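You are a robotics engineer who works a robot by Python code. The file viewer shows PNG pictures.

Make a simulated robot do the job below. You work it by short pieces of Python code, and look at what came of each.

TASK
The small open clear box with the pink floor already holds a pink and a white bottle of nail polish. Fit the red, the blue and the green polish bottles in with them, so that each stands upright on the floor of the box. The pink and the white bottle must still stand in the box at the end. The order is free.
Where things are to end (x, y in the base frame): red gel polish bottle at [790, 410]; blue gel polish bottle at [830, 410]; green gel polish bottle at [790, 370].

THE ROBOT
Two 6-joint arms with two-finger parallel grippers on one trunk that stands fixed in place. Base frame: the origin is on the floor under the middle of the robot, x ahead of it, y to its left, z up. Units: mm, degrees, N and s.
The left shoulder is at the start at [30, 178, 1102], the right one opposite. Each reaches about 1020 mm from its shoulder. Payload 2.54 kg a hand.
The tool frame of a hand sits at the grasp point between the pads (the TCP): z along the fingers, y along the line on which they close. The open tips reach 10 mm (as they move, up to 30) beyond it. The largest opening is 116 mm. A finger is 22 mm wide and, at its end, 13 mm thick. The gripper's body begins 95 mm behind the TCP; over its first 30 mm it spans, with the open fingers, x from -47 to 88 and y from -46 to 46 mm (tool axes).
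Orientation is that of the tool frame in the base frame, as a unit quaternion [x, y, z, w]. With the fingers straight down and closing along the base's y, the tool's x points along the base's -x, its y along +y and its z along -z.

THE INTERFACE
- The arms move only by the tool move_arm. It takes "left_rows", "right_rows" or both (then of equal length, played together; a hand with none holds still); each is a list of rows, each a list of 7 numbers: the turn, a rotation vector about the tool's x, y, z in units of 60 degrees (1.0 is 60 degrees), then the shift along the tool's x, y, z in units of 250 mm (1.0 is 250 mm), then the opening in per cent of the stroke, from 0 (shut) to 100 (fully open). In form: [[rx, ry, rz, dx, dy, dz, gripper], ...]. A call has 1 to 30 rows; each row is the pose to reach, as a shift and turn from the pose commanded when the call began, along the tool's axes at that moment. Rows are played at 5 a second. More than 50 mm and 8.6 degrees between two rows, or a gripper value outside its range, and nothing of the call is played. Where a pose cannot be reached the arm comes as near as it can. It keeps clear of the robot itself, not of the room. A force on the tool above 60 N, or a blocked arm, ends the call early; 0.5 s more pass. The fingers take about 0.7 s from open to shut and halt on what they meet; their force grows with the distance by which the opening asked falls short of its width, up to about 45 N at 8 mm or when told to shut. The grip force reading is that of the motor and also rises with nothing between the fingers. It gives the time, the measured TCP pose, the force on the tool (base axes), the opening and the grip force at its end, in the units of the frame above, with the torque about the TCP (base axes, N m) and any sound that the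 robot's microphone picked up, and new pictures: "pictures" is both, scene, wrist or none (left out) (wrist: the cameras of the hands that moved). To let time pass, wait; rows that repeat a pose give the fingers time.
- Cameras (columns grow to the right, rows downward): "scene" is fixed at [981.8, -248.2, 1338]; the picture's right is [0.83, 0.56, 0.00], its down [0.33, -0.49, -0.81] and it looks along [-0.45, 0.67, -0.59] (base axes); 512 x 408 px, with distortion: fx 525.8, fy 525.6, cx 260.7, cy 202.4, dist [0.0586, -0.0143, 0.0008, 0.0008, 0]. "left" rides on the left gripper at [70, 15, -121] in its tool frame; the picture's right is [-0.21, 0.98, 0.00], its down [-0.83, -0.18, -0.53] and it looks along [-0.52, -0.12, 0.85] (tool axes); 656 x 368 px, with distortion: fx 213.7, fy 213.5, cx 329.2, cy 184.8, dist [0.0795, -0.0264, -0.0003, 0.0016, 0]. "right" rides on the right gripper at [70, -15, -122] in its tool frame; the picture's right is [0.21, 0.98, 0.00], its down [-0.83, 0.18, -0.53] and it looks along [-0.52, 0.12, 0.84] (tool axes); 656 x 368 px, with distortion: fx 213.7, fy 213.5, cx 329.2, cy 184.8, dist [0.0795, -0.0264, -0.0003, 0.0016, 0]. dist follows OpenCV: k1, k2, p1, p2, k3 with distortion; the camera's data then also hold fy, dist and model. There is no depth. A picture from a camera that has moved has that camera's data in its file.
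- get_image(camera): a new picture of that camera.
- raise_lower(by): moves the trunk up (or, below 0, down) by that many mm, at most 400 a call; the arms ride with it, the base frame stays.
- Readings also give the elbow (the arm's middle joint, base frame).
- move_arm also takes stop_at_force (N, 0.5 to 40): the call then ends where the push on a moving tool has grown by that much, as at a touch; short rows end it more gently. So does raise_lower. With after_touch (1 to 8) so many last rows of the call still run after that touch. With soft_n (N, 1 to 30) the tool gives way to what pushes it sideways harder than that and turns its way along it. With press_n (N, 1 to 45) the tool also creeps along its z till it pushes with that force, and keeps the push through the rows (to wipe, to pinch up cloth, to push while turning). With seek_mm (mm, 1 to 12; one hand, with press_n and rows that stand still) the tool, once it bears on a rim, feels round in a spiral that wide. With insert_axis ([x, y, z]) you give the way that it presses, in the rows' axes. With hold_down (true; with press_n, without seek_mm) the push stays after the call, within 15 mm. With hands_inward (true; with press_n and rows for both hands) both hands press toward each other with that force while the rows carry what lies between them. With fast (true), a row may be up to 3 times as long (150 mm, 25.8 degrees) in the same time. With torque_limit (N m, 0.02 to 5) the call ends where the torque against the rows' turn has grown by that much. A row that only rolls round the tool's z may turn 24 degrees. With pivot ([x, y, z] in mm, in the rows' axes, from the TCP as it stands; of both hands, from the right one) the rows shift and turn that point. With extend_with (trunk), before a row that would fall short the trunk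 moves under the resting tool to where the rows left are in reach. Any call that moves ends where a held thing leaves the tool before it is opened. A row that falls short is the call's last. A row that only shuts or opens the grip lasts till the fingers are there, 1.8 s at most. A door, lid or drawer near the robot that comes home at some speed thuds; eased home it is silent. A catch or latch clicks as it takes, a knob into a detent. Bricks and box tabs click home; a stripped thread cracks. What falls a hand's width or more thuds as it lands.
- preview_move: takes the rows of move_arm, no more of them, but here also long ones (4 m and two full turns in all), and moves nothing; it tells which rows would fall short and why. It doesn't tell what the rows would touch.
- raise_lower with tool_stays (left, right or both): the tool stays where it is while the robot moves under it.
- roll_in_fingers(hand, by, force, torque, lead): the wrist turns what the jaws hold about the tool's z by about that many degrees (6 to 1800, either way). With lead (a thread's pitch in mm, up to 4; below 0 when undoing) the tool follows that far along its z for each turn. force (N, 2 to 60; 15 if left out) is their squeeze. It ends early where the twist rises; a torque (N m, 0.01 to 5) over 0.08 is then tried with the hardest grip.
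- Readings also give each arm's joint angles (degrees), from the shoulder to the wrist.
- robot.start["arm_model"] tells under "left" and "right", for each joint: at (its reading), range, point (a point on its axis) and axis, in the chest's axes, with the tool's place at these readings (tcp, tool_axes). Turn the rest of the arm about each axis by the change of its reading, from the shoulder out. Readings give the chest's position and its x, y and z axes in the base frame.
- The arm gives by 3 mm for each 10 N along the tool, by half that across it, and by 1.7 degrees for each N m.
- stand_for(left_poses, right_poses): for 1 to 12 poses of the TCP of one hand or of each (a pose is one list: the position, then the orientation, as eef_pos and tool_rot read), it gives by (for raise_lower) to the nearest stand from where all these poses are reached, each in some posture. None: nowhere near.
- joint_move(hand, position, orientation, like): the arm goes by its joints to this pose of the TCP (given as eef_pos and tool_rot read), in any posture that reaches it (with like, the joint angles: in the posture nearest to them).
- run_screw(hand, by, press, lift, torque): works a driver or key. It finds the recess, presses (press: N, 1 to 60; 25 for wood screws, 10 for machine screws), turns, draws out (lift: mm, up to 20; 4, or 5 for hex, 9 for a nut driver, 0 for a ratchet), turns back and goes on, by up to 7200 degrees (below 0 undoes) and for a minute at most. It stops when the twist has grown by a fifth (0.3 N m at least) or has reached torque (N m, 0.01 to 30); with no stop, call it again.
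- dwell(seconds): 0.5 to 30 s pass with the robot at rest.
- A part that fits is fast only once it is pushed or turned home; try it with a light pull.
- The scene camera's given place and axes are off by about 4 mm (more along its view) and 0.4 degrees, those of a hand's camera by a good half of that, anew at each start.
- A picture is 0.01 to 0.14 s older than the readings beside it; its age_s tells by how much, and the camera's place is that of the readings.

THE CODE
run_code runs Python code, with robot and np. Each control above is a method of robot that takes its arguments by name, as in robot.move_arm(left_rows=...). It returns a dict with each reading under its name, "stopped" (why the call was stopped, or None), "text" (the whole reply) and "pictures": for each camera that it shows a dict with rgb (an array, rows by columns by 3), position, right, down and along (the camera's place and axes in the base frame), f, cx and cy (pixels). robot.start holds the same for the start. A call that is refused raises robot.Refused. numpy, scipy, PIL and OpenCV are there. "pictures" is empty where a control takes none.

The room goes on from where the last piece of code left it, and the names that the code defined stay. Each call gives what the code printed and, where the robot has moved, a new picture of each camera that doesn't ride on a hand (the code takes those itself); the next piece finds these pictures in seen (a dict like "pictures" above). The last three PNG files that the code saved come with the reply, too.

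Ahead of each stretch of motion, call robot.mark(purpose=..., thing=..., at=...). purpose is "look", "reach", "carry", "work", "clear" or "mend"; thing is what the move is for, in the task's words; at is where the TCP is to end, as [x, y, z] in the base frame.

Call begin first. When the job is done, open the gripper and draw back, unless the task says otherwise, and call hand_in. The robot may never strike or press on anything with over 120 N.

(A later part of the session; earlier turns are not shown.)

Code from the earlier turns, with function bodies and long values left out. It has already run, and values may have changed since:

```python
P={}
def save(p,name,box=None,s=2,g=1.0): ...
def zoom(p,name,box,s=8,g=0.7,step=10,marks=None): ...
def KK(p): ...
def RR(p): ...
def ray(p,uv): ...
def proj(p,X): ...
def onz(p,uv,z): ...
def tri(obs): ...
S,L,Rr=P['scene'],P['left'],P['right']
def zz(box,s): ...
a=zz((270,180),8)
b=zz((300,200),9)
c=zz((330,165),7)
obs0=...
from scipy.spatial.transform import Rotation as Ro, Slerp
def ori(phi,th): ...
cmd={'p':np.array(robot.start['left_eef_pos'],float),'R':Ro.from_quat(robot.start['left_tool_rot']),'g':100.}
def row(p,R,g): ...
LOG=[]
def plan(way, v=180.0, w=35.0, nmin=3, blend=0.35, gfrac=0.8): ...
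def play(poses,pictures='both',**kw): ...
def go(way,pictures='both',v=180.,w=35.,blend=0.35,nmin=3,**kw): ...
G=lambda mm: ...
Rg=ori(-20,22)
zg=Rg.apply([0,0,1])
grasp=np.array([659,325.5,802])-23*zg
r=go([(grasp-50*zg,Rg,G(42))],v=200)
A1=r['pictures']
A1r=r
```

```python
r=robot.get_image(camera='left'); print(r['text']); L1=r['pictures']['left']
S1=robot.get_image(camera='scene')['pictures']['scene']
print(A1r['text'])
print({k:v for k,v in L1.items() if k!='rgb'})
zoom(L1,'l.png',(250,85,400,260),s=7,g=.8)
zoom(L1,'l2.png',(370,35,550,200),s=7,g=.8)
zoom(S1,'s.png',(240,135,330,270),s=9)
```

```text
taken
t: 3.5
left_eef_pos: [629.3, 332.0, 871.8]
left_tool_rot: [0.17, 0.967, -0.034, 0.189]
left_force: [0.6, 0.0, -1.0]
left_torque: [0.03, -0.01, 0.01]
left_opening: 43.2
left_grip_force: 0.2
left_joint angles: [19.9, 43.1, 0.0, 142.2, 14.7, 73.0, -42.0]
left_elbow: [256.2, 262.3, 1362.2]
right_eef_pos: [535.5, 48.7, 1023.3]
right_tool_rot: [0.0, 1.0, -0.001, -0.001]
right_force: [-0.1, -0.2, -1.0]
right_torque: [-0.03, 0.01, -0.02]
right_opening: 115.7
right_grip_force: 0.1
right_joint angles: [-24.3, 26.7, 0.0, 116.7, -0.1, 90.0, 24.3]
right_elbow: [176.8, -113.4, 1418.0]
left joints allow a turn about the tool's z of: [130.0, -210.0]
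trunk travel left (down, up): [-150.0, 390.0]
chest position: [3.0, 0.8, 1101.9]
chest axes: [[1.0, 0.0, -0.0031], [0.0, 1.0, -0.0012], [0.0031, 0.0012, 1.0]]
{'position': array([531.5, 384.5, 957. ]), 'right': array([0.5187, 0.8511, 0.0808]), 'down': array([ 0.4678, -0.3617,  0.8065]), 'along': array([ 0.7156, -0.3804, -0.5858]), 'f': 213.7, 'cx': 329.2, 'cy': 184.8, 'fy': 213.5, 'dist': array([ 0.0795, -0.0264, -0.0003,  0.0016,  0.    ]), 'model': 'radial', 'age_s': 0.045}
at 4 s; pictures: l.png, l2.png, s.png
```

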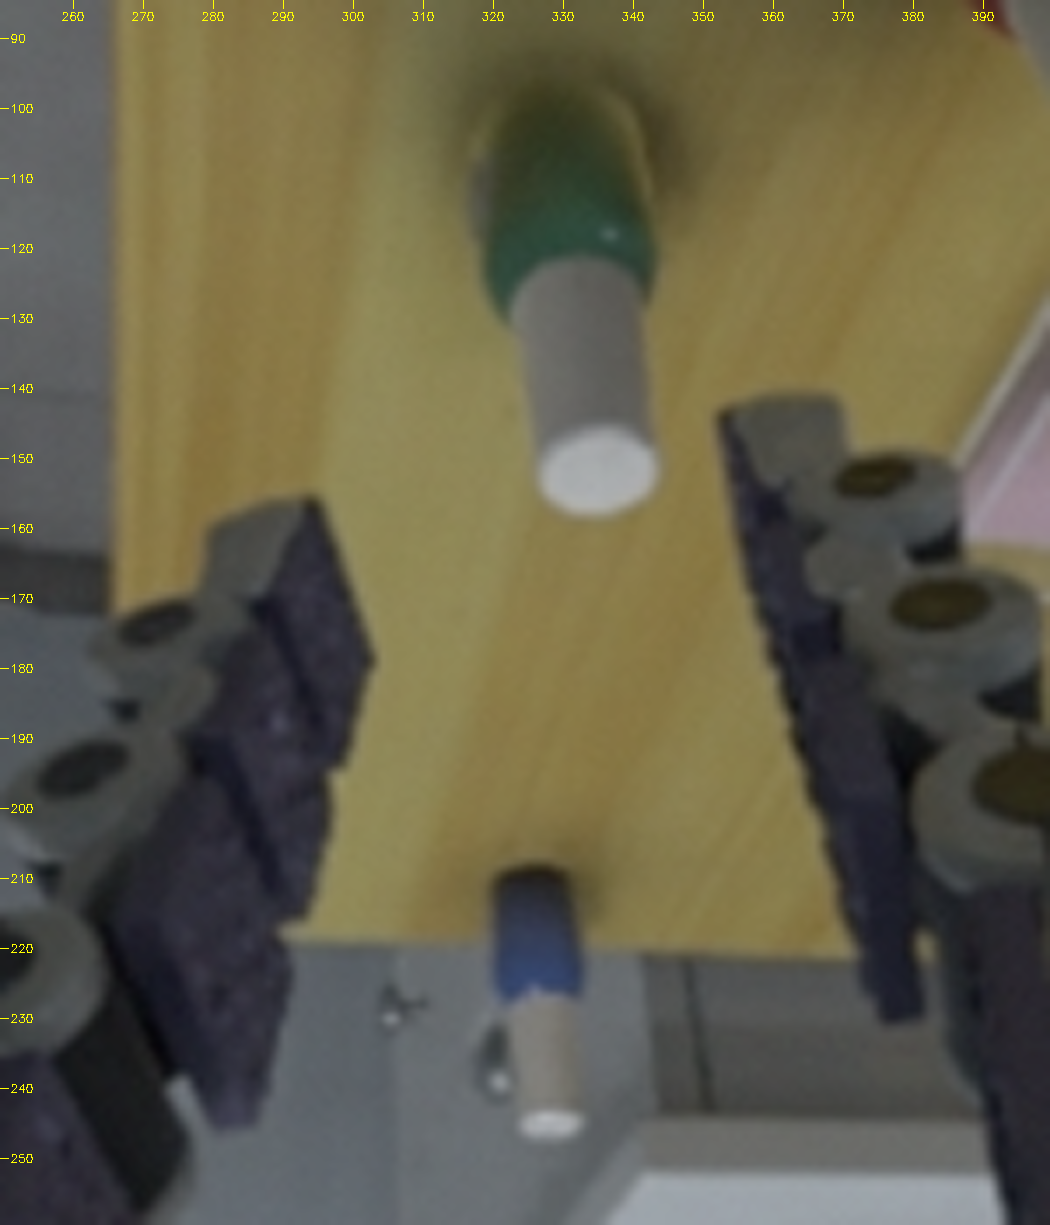

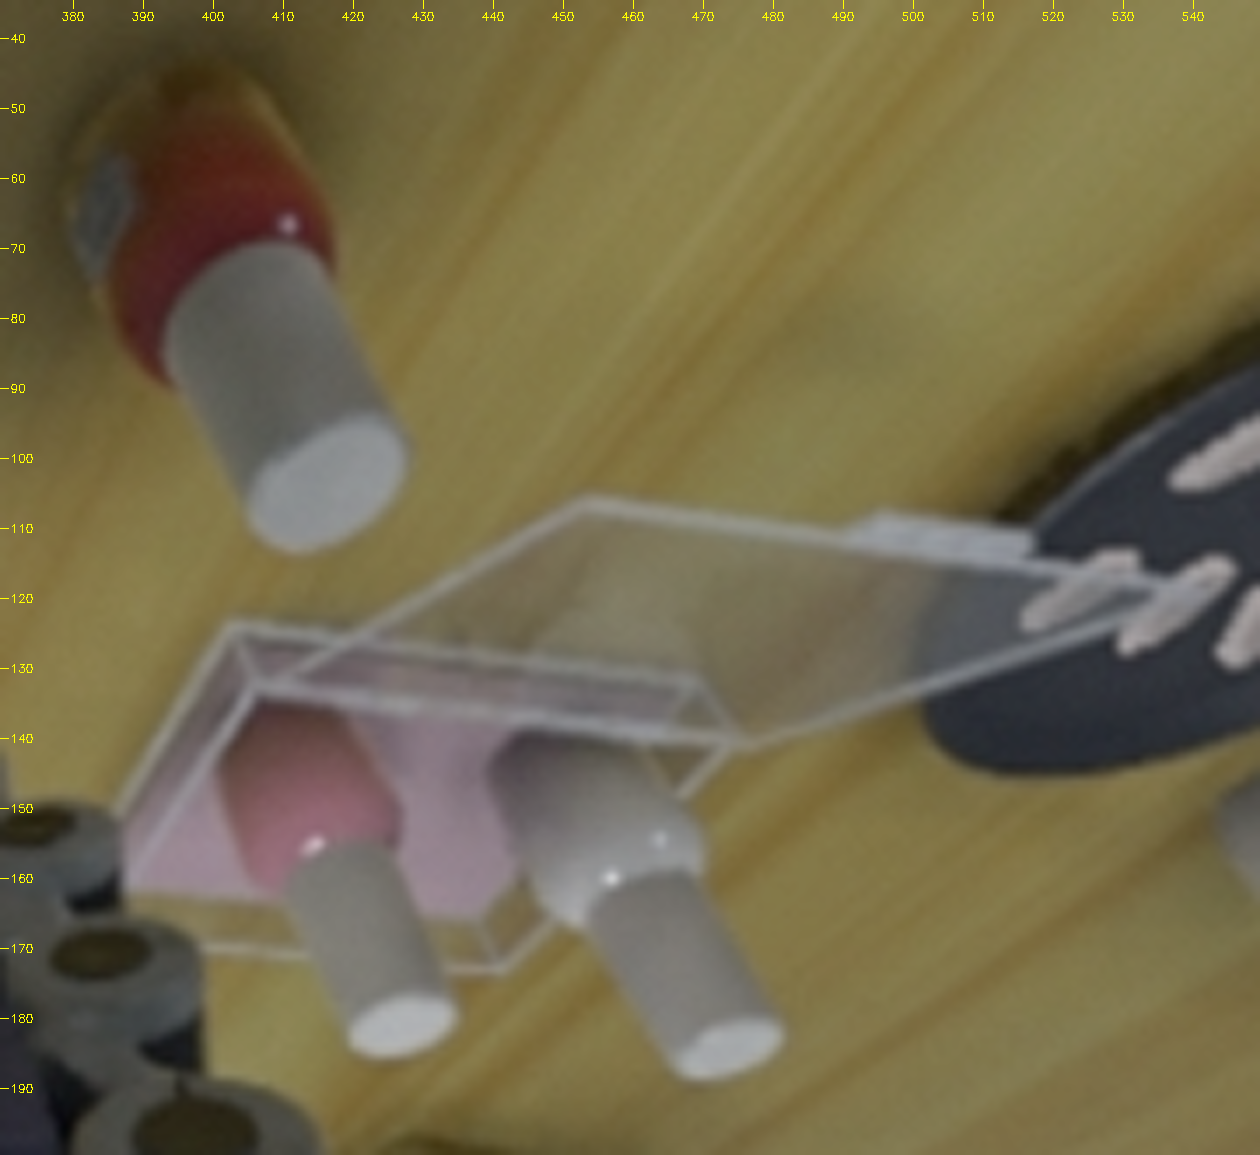

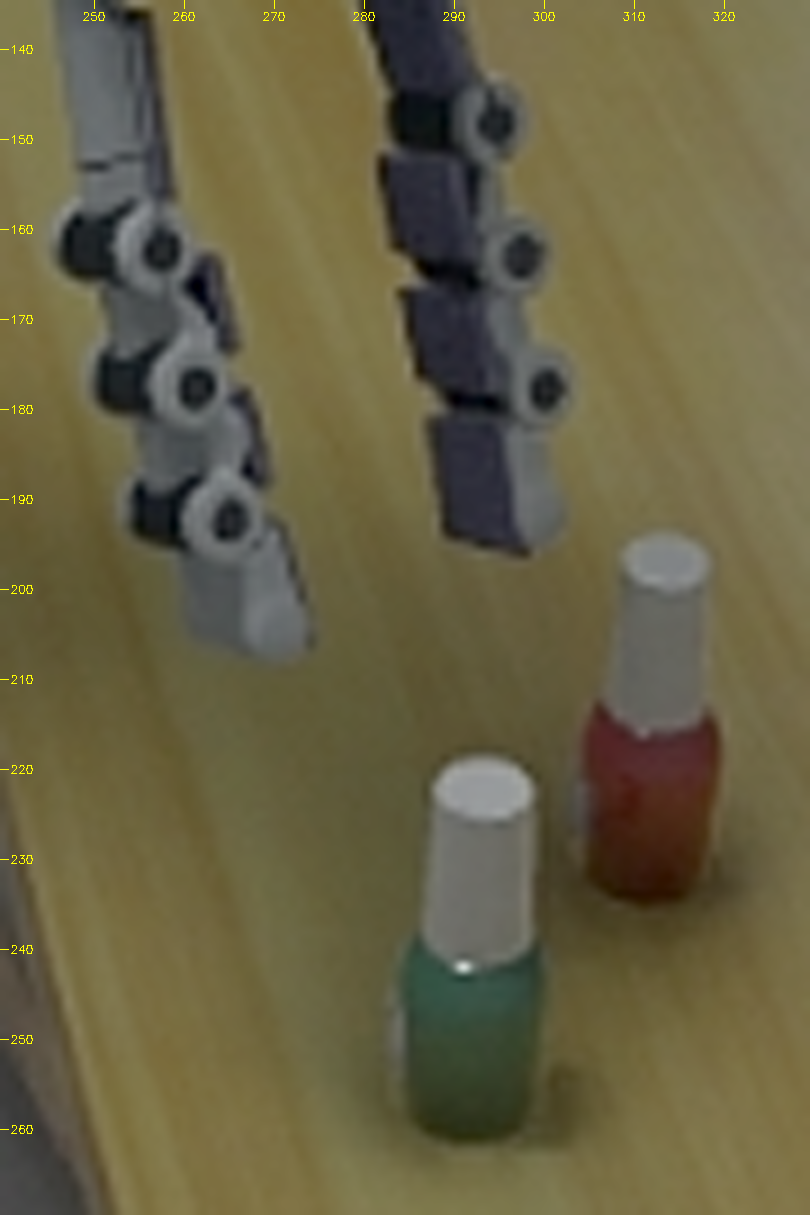

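```python
from scipy.optimize import least_squares
d=zz((250,85),7); e=zz((370,35),7); f=zz((240,135),9)
VIEWS={'S':(S,'S'),'L0':(L,'L'),'R0':(Rr,'R'),'L1':(L1,'L')}
nm={id(S):'S',id(L):'L0',id(Rr):'R0'}
OBS=[(k,nm[id(p)],uv) for k,o in obs0.items() for p,uv in o]
OBS+=[('green','L1',d(598,471)),('blue','L1',d(551,1123)),('red','L1',e(328,483)),('pink','L1',e(402,1026)),('white','L1',e(729,1049)),
('lidL','L1',e(588,503)),('lidR','L1',e(1190,588)),('boxBL0','L1',e(232,627)),('boxBL1','L1',e(258,688)),('boxBL1','S',a(653,527)),('boxFR1','L1',e(503,970)),('boxFR0','L1',e(478,915)),('boxFR0','S',a(1232,745))]
# finger corners: (view, reading, sx, sy, uv)
FO=[('L1','L1',1,-1,d(316,495)),('L1','L1',-1,-1,d(375,660)),('L1','L1',1,1,d(718,411)),('S','L1',1,1,f(445,541)),('S','L1',-1,1,f(522,557)),('S','L1',-1,-1,f(316,645))]
OPEN={'L1':43.2}
# tool pose from the camera data (finer than the quaternion)
R0=Ro.from_quat(robot.start['left_tool_rot']).as_matrix(); R1=Ro.from_quat(A1r['left_tool_rot']).as_matrix()
Rct=Ro.from_matrix([RR(L)@R0,RR(L1)@R1]).mean().as_matrix()
pct=(R0.T@(L['position']-robot.start['left_eef_pos'])+R1.T@(L1['position']-A1r['left_eef_pos']))/2
print(Rct.round(3),pct)
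def toolof(p):
    Rt=RR(p).T@Rct; return p['position']-Rt@pct,Rt
def adj(p,x):
    R=RR(p); q=dict(p); q['position']=p['position']+R.T@x[:3]; R2=Ro.from_rotvec(x[3:],degrees=True).as_matrix()@R
    q['right'],q['down'],q['along']=R2; return q
def adjb(p,x):
    tp,_=toolof(p); Q=Ro.from_rotvec(x[3:],degrees=True).as_matrix(); q=dict(p); q['position']=tp+x[:3]+Q@(p['position']-tp); q['right'],q['down'],q['along']=RR(p)@Q.T; return q
SAMEZ=[('red','green'),('red','blue'),('pink','white'),('boxBL0','boxFL0'),('boxBL0','boxFR0'),('boxBL1','boxFL1'),('boxBL1','boxFR1'),('lidL','lidR')]
def BA(verbose=True):
    names=sorted({o[0] for o in OBS}); lv=[k for k in VIEWS if VIEWS[k][1]=='L']
    X0=np.array([tri([(VIEWS[v][0],uv) for k,v,uv in OBS if k==n])[0] for n in names])
    n0=20+6*len(lv)
    def unpack(x):
        E={'S':x[0:6],'L':x[6:12],'R':x[12:18]}; base={k:(adjb(p,x[20+6*lv.index(k):26+6*lv.index(k)]) if c=='L' else p) for k,(p,c) in VIEWS.items()}
        cams={k:adj(base[k],E[VIEWS[k][1]]) for k in VIEWS}
        return E,base,cams,dict(zip(names,x[n0:].reshape(-1,3)))
    def res(x):
        E,base,cams,X=unpack(x); out=[]
        for k,v,uv in OBS: out+=list((proj(cams[v],X[k])[0]-uv)/(0.7 if k[:3] in('box','lid') else 0.3))
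        for v,t,sx,sy,uv in FO:
            tp,Rt=toolof(base[t]); out+=list((proj(cams[v],tp+Rt@np.array([sx*x[18],sy*OPEN[t]/2,x[19]]))[0]-uv)/0.6)
        out+=list(E['S']/[3,3,5,.3,.3,.3])+list(E['L']/[1.7,1.7,2.5,.2,.2,.2])+list(E['R']/[2,2,3,.25,.25,.25])
        out+=list((x[20:n0].reshape(-1,6)/[.6,.6,.6,.1,.1,.1]).ravel())
        out+=[(X[i][2]-X[j][2])/0.3 for i,j in SAMEZ]
        return np.array(out)
    s=least_squares(res,np.r_[np.zeros(18),11,27,np.zeros(6*len(lv)),X0.ravel()])
    E,base,cams,X=unpack(s.x)
    if verbose:
        print('cost',s.cost,len(s.fun)-len(s.x),'finger',s.x[18:20].round(1)); print({k:v.round(2) for k,v in E.items()}); print(s.x[20:n0].reshape(-1,6).round(2))
        for k in X: print(k,X[k].round(1))
        print([(OBS[i][0],OBS[i][1],s.fun[2*i:2*i+2].round(1)) for i in range(len(OBS)) if abs(s.fun[2*i:2*i+2]).max()>1.8]); print(s.fun[2*len(OBS):2*len(OBS)+2*len(FO)].round(1))
    return E,cams,X
E,cams,X=BA()
```

```text
[[-0.214  0.977  0.001]
 [-0.826 -0.18  -0.534]
 [-0.522 -0.115  0.845]] [  69.09342053   15.79031672 -121.08068212]
cost 16.518595440117068 57 finger [10.8 27.7]
{'S': array([ 3.2 , -0.11,  6.44,  0.5 , -0.01,  0.41]), 'L': array([ 1.69, -1.63, -2.81, -0.05,  0.02, -0.26]), 'R': array([-0.02,  0.8 ,  2.31,  0.14,  0.15,  0.14])}
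[[-0.21  0.06 -0.18  0.03  0.07 -0.04]
 [ 0.04 -0.22  0.27 -0.04 -0.07 -0.04]]
blue [868.2 191.3 813.5]
boxBL0 [739.6 389.8 741.4]
boxBL1 [739.8 389.5 757.7]
boxFL0 [788.2 341.5 741.4]
boxFL1 [788.1 342.7 757.8]
boxFR0 [856.8 413.3 741.4]
boxFR1 [856.6 413.2 757.7]
green [663.2 326.1 813.8]
lidL [695.9 432.2 794.7]
lidR [763.8 501.2 794.6]
pink [765.4 389.2 817.1]
red [656.2 403.2 813.7]
white [808.6 433.9 817.1]
[]
[ 1.3 -0.3  0.6 -0.  -1.   0.1 -0.4 -0.2 -1.2 -0.1  0.4 -0.4]
at 4 s; pictures: none, as the robot has not moved
```

```python
def sync(r=None):
    r=r or LOG[-1]
    cmd['p']=np.array(r['left_eef_pos'],float); cmd['R']=Ro.from_quat(r['left_tool_rot'])
def tdir(phi): return np.array([np.cos(np.radians(phi)),np.sin(np.radians(phi)),0])
def grasp_pose(top,phi,th,fw=1.5,depth=13.):
    R=ori(phi,th); return np.array(top)+fw*tdir(phi)-[0,0,depth]-R.apply([0,0,18.5]),R
sync()
gp,Rg=grasp_pose(X['green'],-22,22)
print(gp)
robot.mark(purpose='reach',thing='green gel polish bottle',at=[float(x) for x in gp.round()])
r=go([(gp,Rg,G(42))],v=90)
L2,S2=r['pictures']['left'],r['pictures']['scene']
zoom(L2,'l.png',(250,60,500,260),s=5,g=.8,marks=proj(adj(L2,E['L']),list(X.values()))); zoom(S2,'s.png',(250,150,340,270),s=9)
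```

```text
[658.13406966 328.10858203 817.92592347]
t 5.2 stop None pos [663.0, 328.7, 818.6] aim [658.1 328.1 817.9] rot err [0.05 0.26 0.26] F [0.2, -0.2, 0.2] open 43.2 grip 0.1
  > left joints allow a turn about the tool's z of: [130.0, -210.0]
at 5 s; pictures: scene, l.png, s.png
```

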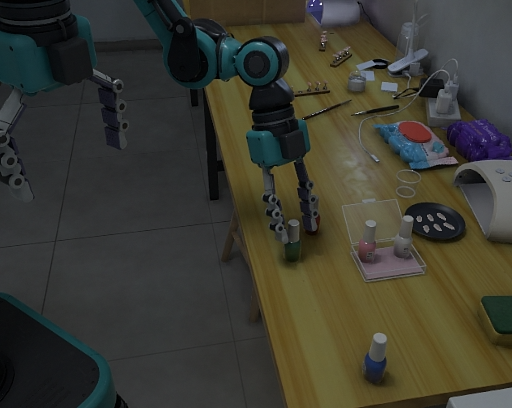

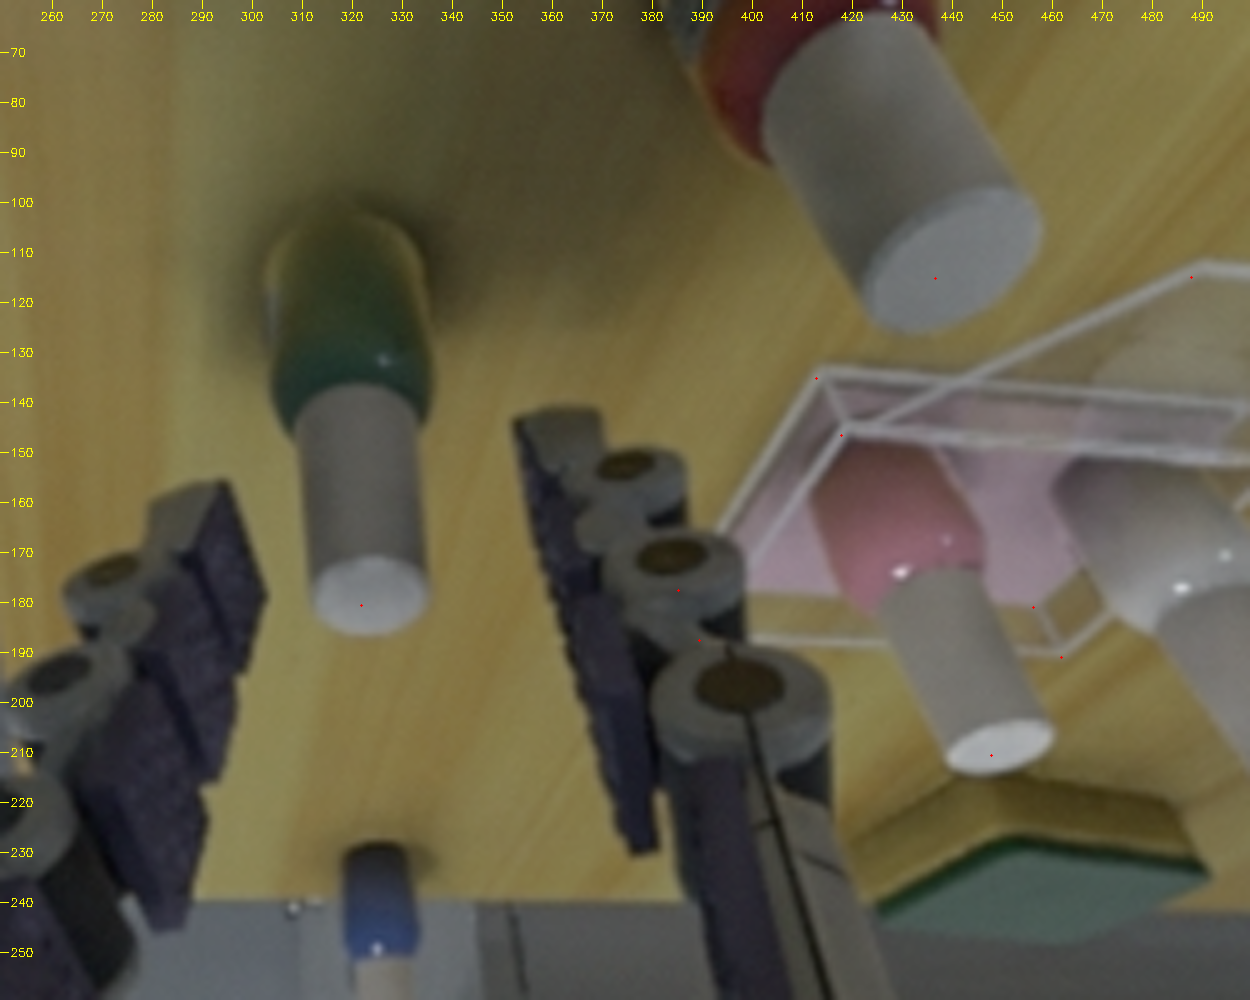

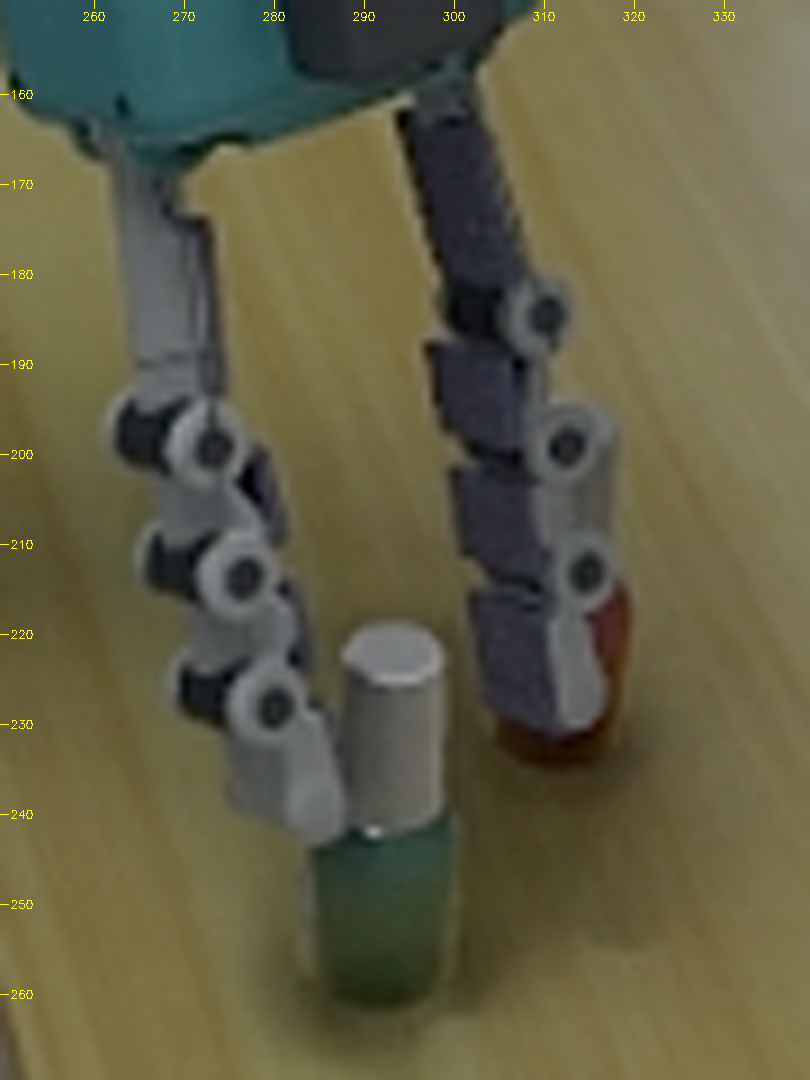

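```python
print(LOG[-1]['text'])
g=zz((250,60),5); h=zz((250,150),9)
VIEWS['L2']=(L2,'L'); OPEN['L2']=43.2
OBS+=[('green','L2',g(370,595)),('red','L2',g(952,260)),('pink','L2',g(1000,746)),('boxBL0','L2',g(822,372)),('boxBL1','L2',g(847,429)),('boxFR1','L2',g(1062,651)),('lidL','L2',g(1203,267))]
FO+=[('S','L2',1,1,h(486,716)),('S','L2',-1,1,h(564,735)),('S','L2',-1,-1,h(353,826))]
E,cams,X=BA()
def intool(view,Xp):
    q=cams[view]; p0=VIEWS[view][0]; q0=adj(p0,E['L']); tp,Rt=toolof(p0)
    Xc=RR(q)@(np.array(Xp)-q['position']); return Rt.T@(q0['position']+RR(q0).T@Xc-tp)
for dz in (0,13,26,34): print(dz,intool('L2',X['green']-[0,0,dz]).round(1))
```

```text
t: 5.2
left_eef_pos: [663.0, 328.7, 818.6]
left_tool_rot: [0.185, 0.964, -0.036, 0.185]
left_force: [0.2, -0.2, 0.2]
left_torque: [-0.03, -0.05, -0.01]
left_opening: 43.2
left_grip_force: 0.1
left_joint angles: [18.7, 53.2, 0.0, 144.1, 14.6, 73.6, -42.7]
left_elbow: [296.6, 269.1, 1315.6]
right_eef_pos: [535.6, 48.7, 1023.3]
right_tool_rot: [0.0, 1.0, -0.001, -0.001]
right_force: [-0.2, 0.0, 0.0]
right_torque: [0.0, 0.0, -0.02]
right_opening: 115.7
right_grip_force: 0.1
right_joint angles: [-24.3, 26.7, 0.0, 116.7, -0.1, 89.9, 24.3]
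right_elbow: [176.8, -113.4, 1418.0]
left joints allow a turn about the tool's z of: [130.0, -210.0]
trunk travel left (down, up): [-150.0, 390.0]
chest position: [3.3, 0.9, 1101.9]
chest axes: [[1.0, 0.0, -0.0033], [0.0, 1.0, -0.0013], [0.0033, 0.0013, 1.0]]
cost 23.20716062193077 77 finger [10.8 28.1]
{'S': array([ 3.64,  0.  ,  7.3 ,  0.5 , -0.  ,  0.44]), 'L': array([ 1.42, -1.67, -2.66, -0.1 , -0.08, -0.25]), 'R': array([0.39, 0.7 , 2.83, 0.13, 0.11, 0.17])}
[[-0.25  0.17 -0.19  0.03  0.07 -0.02]
 [-0.15  0.56  0.03 -0.05 -0.05 -0.05]
 [ 0.23 -0.94  0.29  0.03 -0.02  0.01]]
blue [868.2 192.3 812.8]
boxBL0 [739.6 390.6 740.8]
boxBL1 [739.8 390.3 757. ]
boxFL0 [788.1 342.5 740.8]
boxFL1 [788.  343.8 757.1]
boxFR0 [856.7 414.4 740.8]
boxFR1 [856.4 413.9 757. ]
green [663.2 326.9 813.1]
lidL [695.9 433.  794.1]
lidR [763.6 502.2 794.1]
pink [765.2 390.3 816.5]
red [656.1 404.2 813.1]
white [808.5 434.9 816.5]
[]
[ 1.4 -0.3  0.6 -0.1 -1.   0.1 -0.4 -0.1 -1.2 -0.1  0.4 -0.3 -0.3 -0.6
 -1.5  0.5  1.3 -0.1]
0 [-1.  -2.   5.2]
13 [ 3.8 -2.  17.3]
26 [ 8.6 -2.  29.4]
34 [11.5 -2.  36.8]
at 5 s; pictures: none, as the robot has not moved
```

```python
sync()
p=cmd['p']+cmd['R'].apply([1.5,-1.8,0.]); R=cmd['R']
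r=play([((cmd['p']+p)/2,R,G(36)),(p,R,G(29)),(p,R,G(23)),(p,R,G(17)),(p,R,G(12.5))])
L3,S3=r['pictures']['left'],r['pictures']['scene']
zoom(L3,'l.png',(250,60,500,260),s=5,g=.8,marks=proj(adj(L3,E['L']),list(X.values()))); zoom(S3,'s.png',(250,150,340,270),s=9)
```

```text
t 6.6 stop None pos [660.1, 328.5, 817.5] aim [661.  327.5 818. ] rot err [ 0.09 -0.25 -0.08] F [0.7, -0.2, 0.4] open 18.1 grip 27.8
  > left joints allow a turn about the tool's z of: [130.0, -210.0]
at 7 s; pictures: scene, l.png, s.png
```

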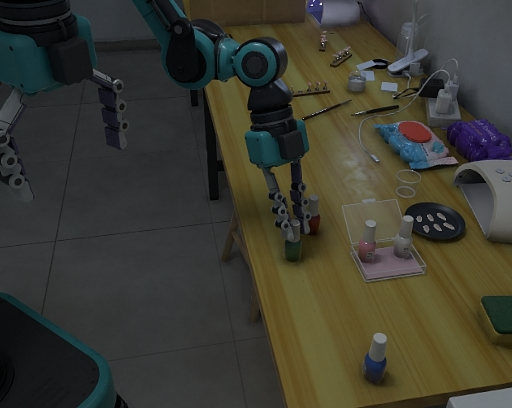

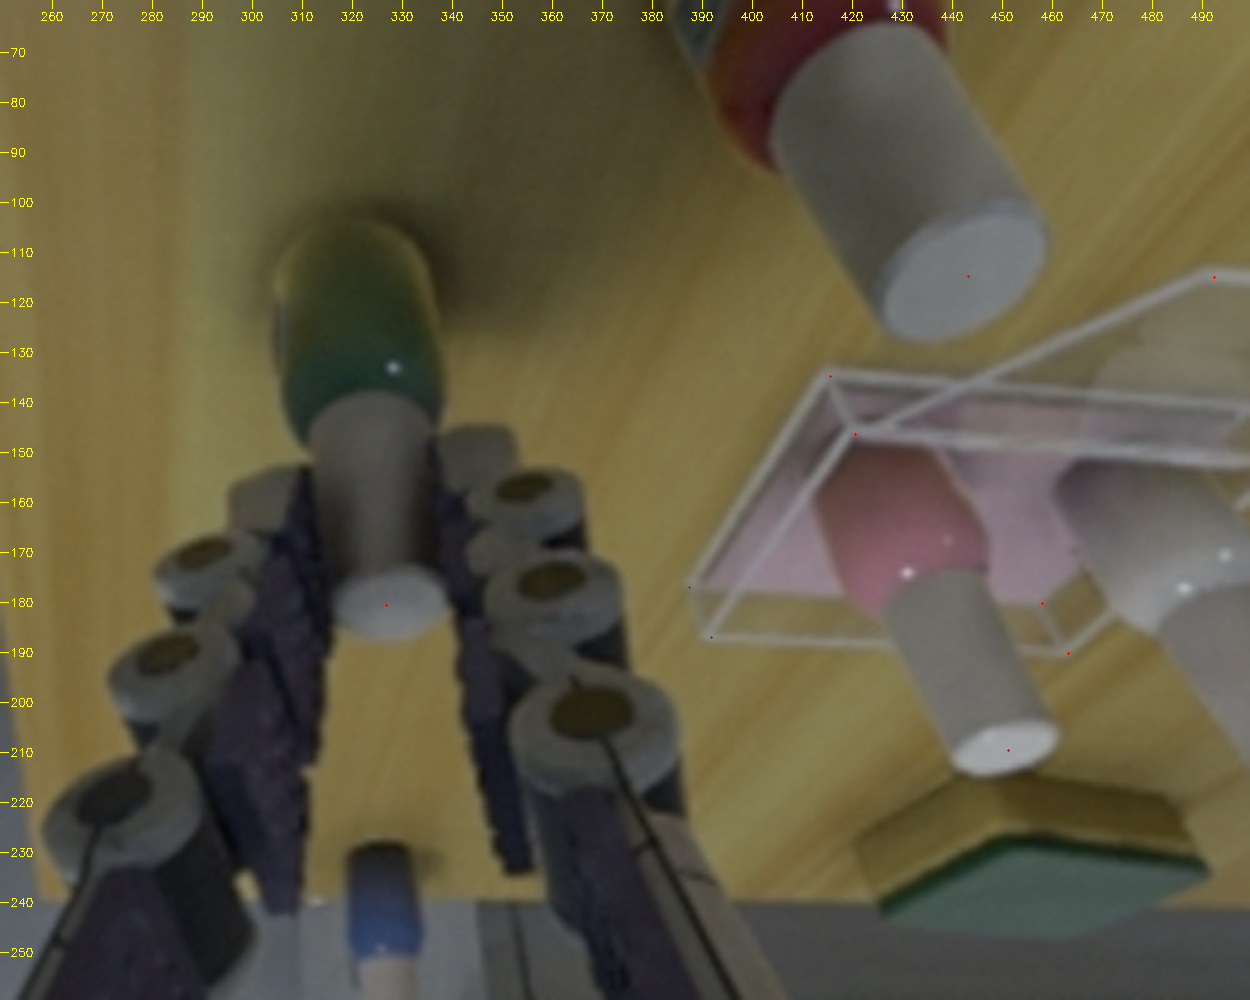

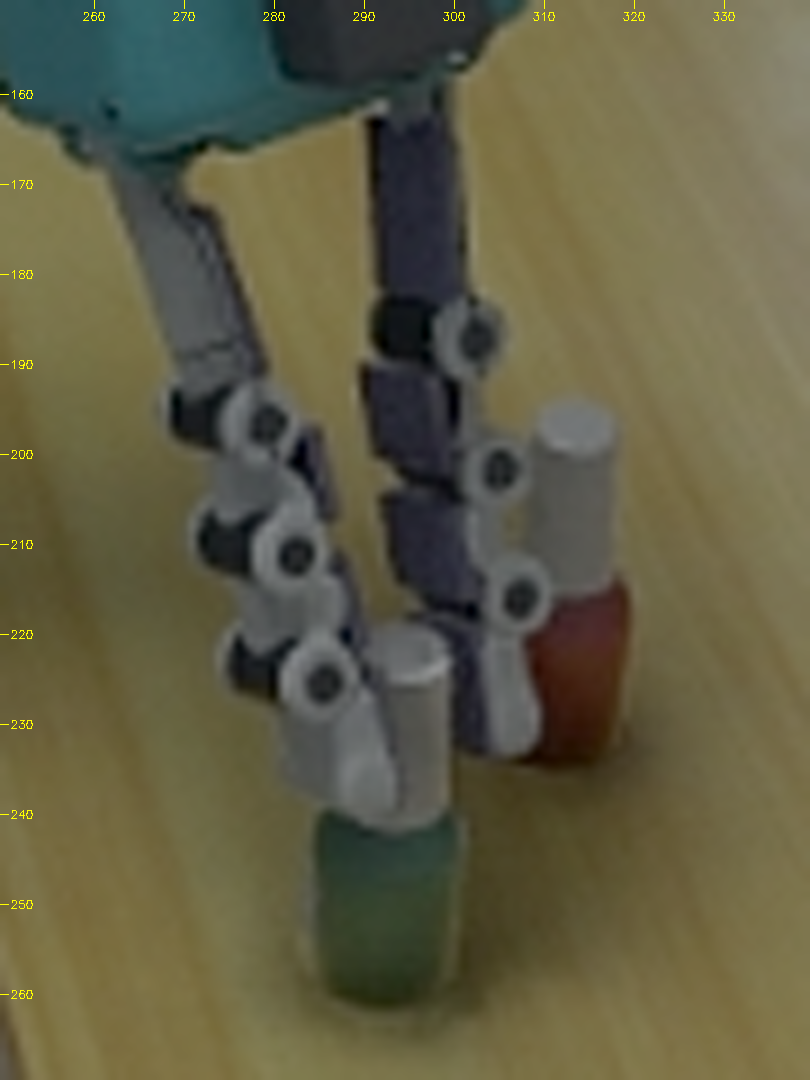

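```python
VIEWS['L3']=(L3,'L')
OBS+=[('red','L3',g(965,270)),('pink','L3',g(1005,748)),('boxBL0','L3',g(826,374)),('boxBL1','L3',g(852,431)),('boxFR1','L3',g(1065,652)),('lidL','L3',g(1208,273)),('boxFL0','L3',g(688,586)),('boxFL1','L3',g(708,637))]
E,cams,X=BA(False)
print({k:v.round(1) for k,v in X.items()})
held=intool('L3',X['green']); held[1]=0; print(held)
sync()
Rp=Ro.from_euler('z',-20,degrees=True)*cmd['R']
ztop=X['pink'][2]
pp=np.array([790,370,ztop])-Rp.apply(held)
print(pp)
robot.mark(purpose='carry',thing='green gel polish bottle',at=[float(x) for x in pp.round()])
p0=cmd['p']; gg=cmd['g']
Rm=Ro.from_euler('z',-17,degrees=True)*cmd['R']
r=go([(p0+[2,0,46],cmd['R'],gg),(pp+[-14,-36,46],Rm,gg),(pp+[1,-1.5,32],Rp,gg)],v=130,blend=0.5)
L4,S4=r['pictures']['left'],r['pictures']['scene']
zoom(L4,'l.png',(230,20,480,240),s=5,g=.8,marks=proj(adj(L4,E['L']),list(X.values()))); zoom(S4,'s.png',(330,170,440,295),s=9)
```

```text
{'blue': array([868. , 192.3, 812.6]), 'boxBL0': array([739.4, 390.5, 740.6]), 'boxBL1': array([739.6, 390.2, 756.9]), 'boxFL0': array([788. , 342.5, 740.6]), 'boxFL1': array([788. , 343.4, 756.9]), 'boxFR0': array([856.5, 414.4, 740.5]), 'boxFR1': array([856.2, 413.7, 756.9]), 'green': array([663. , 326.8, 812.9]), 'lidL': array([695.8, 432.8, 793.9]), 'lidR': array([763.5, 502.2, 793.8]), 'pink': array([765.1, 390.2, 816.3]), 'red': array([655.9, 404.2, 812.8]), 'white': array([808.3, 434.9, 816.3])}
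[-2.63145113  0.          5.70533347]
[786.58662528 373.04183824 820.56466286]
t 8.4 stop stopped in row 7 (left hand): the held thing left the tool; the commanded pose is now the measured one pos [726.2, 332.9, 866.7] aim [787.6 371.5 852.6] rot err [-0.09  0.06 10.01] F [-0.4, -0.5, -0.6] open 12.0 grip 0.0
  > left joints allow a turn about the tool's z of: [120.0, -220.0]
  > stopped in row 7 (left hand): the held thing left the tool; the commanded pose is now the measured one
at 8 s; pictures: scene, l.png, s.png
```

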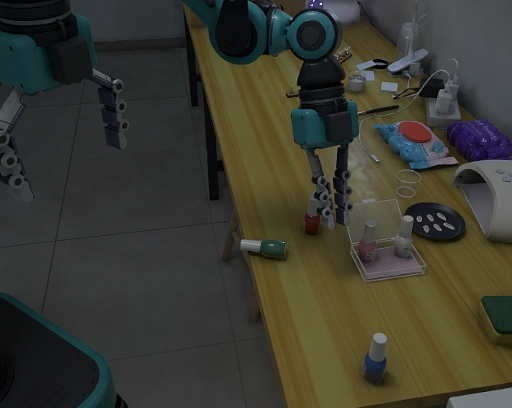

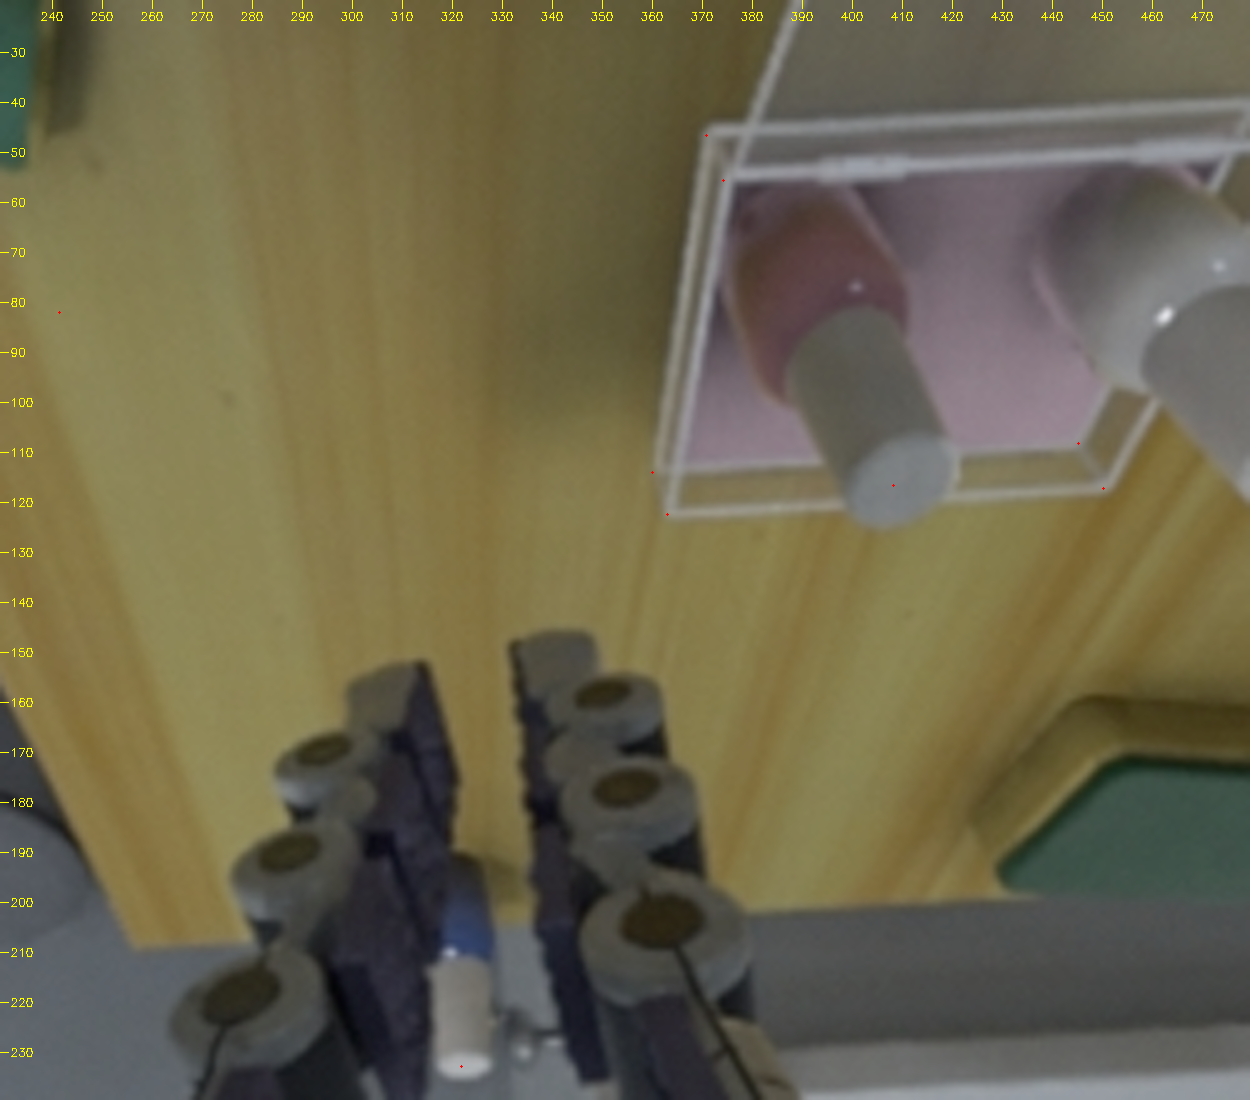

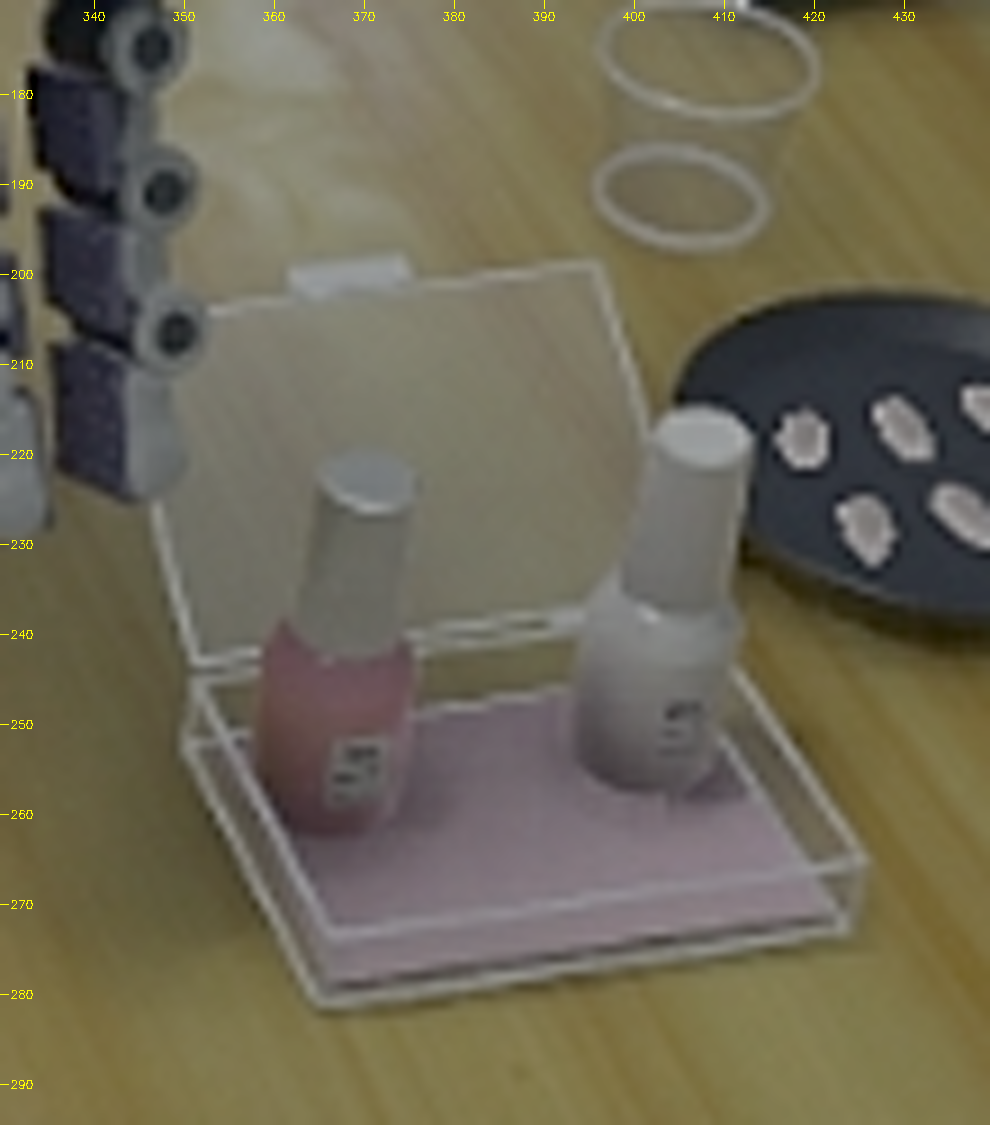

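```python
print(LOG[-1]['text'])
r=robot.get_image(camera='left'); L5=r['pictures']['left']; print(r['t'],r['left_eef_pos'])
S5=robot.get_image(camera='scene')['pictures']['scene']
save(L5,'l.png',s=2,g=.8); zoom(S5,'s.png',(220,185,340,285),s=10); zoom(S4,'s4.png',(220,185,340,285),s=10)
```

```text
t: 8.4
left_eef_pos: [726.2, 332.9, 866.7]
left_tool_rot: [0.269, 0.944, -0.052, 0.183]
left_force: [-0.4, -0.5, -0.6]
left_torque: [0.0, 0.03, 0.0]
left_opening: 12.0
left_grip_force: 0.0
left_joint angles: [18.1, 55.8, 0.0, 128.5, 17.1, 76.0, -52.2]
left_elbow: [306.0, 268.3, 1303.5]
right_eef_pos: [535.3, 48.6, 1023.5]
right_tool_rot: [0.0, 1.0, -0.001, -0.001]
right_force: [0.6, 0.7, 0.8]
right_torque: [0.01, -0.03, -0.02]
right_opening: 115.7
right_grip_force: 0.0
right_joint angles: [-24.4, 26.6, 0.0, 116.7, -0.1, 89.9, 24.4]
right_elbow: [173.2, -113.4, 1419.6]
left joints allow a turn about the tool's z of: [120.0, -220.0]
trunk travel left (down, up): [-150.0, 390.0]
chest position: [3.2, 0.8, 1101.9]
chest axes: [[1.0, 0.0, -0.0033], [0.0, 1.0, -0.0012], [0.0033, 0.0012, 1.0]]
stopped in row 7 (left hand): the held thing left the tool; the commanded pose is now the measured one
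Traceback (most recent call last):
  File "code12", line 3, in <module>
    r=robot.get_image(camera='left'); L5=r['pictures']['left']; print(r['t'],r['left_eef_pos'])
                                                                      ~^^^^^
KeyError: 't'
at 8 s; pictures: none, as the robot has not moved
```

```python
L5=robot.get_image(camera='left')['pictures']['left']
S5=robot.get_image(camera='scene')['pictures']['scene']
R5=robot.get_image(camera='right')['pictures']['right']
save(L5,'l.png',s=2,g=.8); zoom(S5,'s.png',(220,185,340,285),s=10); zoom(R5,'r.png',(360,120,520,230),s=8)
print(np.abs(S5['rgb'][230:270,230:300].astype(int)-S4['rgb'][230:270,230:300]).max())
```

```text
5
at 8 s; pictures: l.png, s.png, r.png
```

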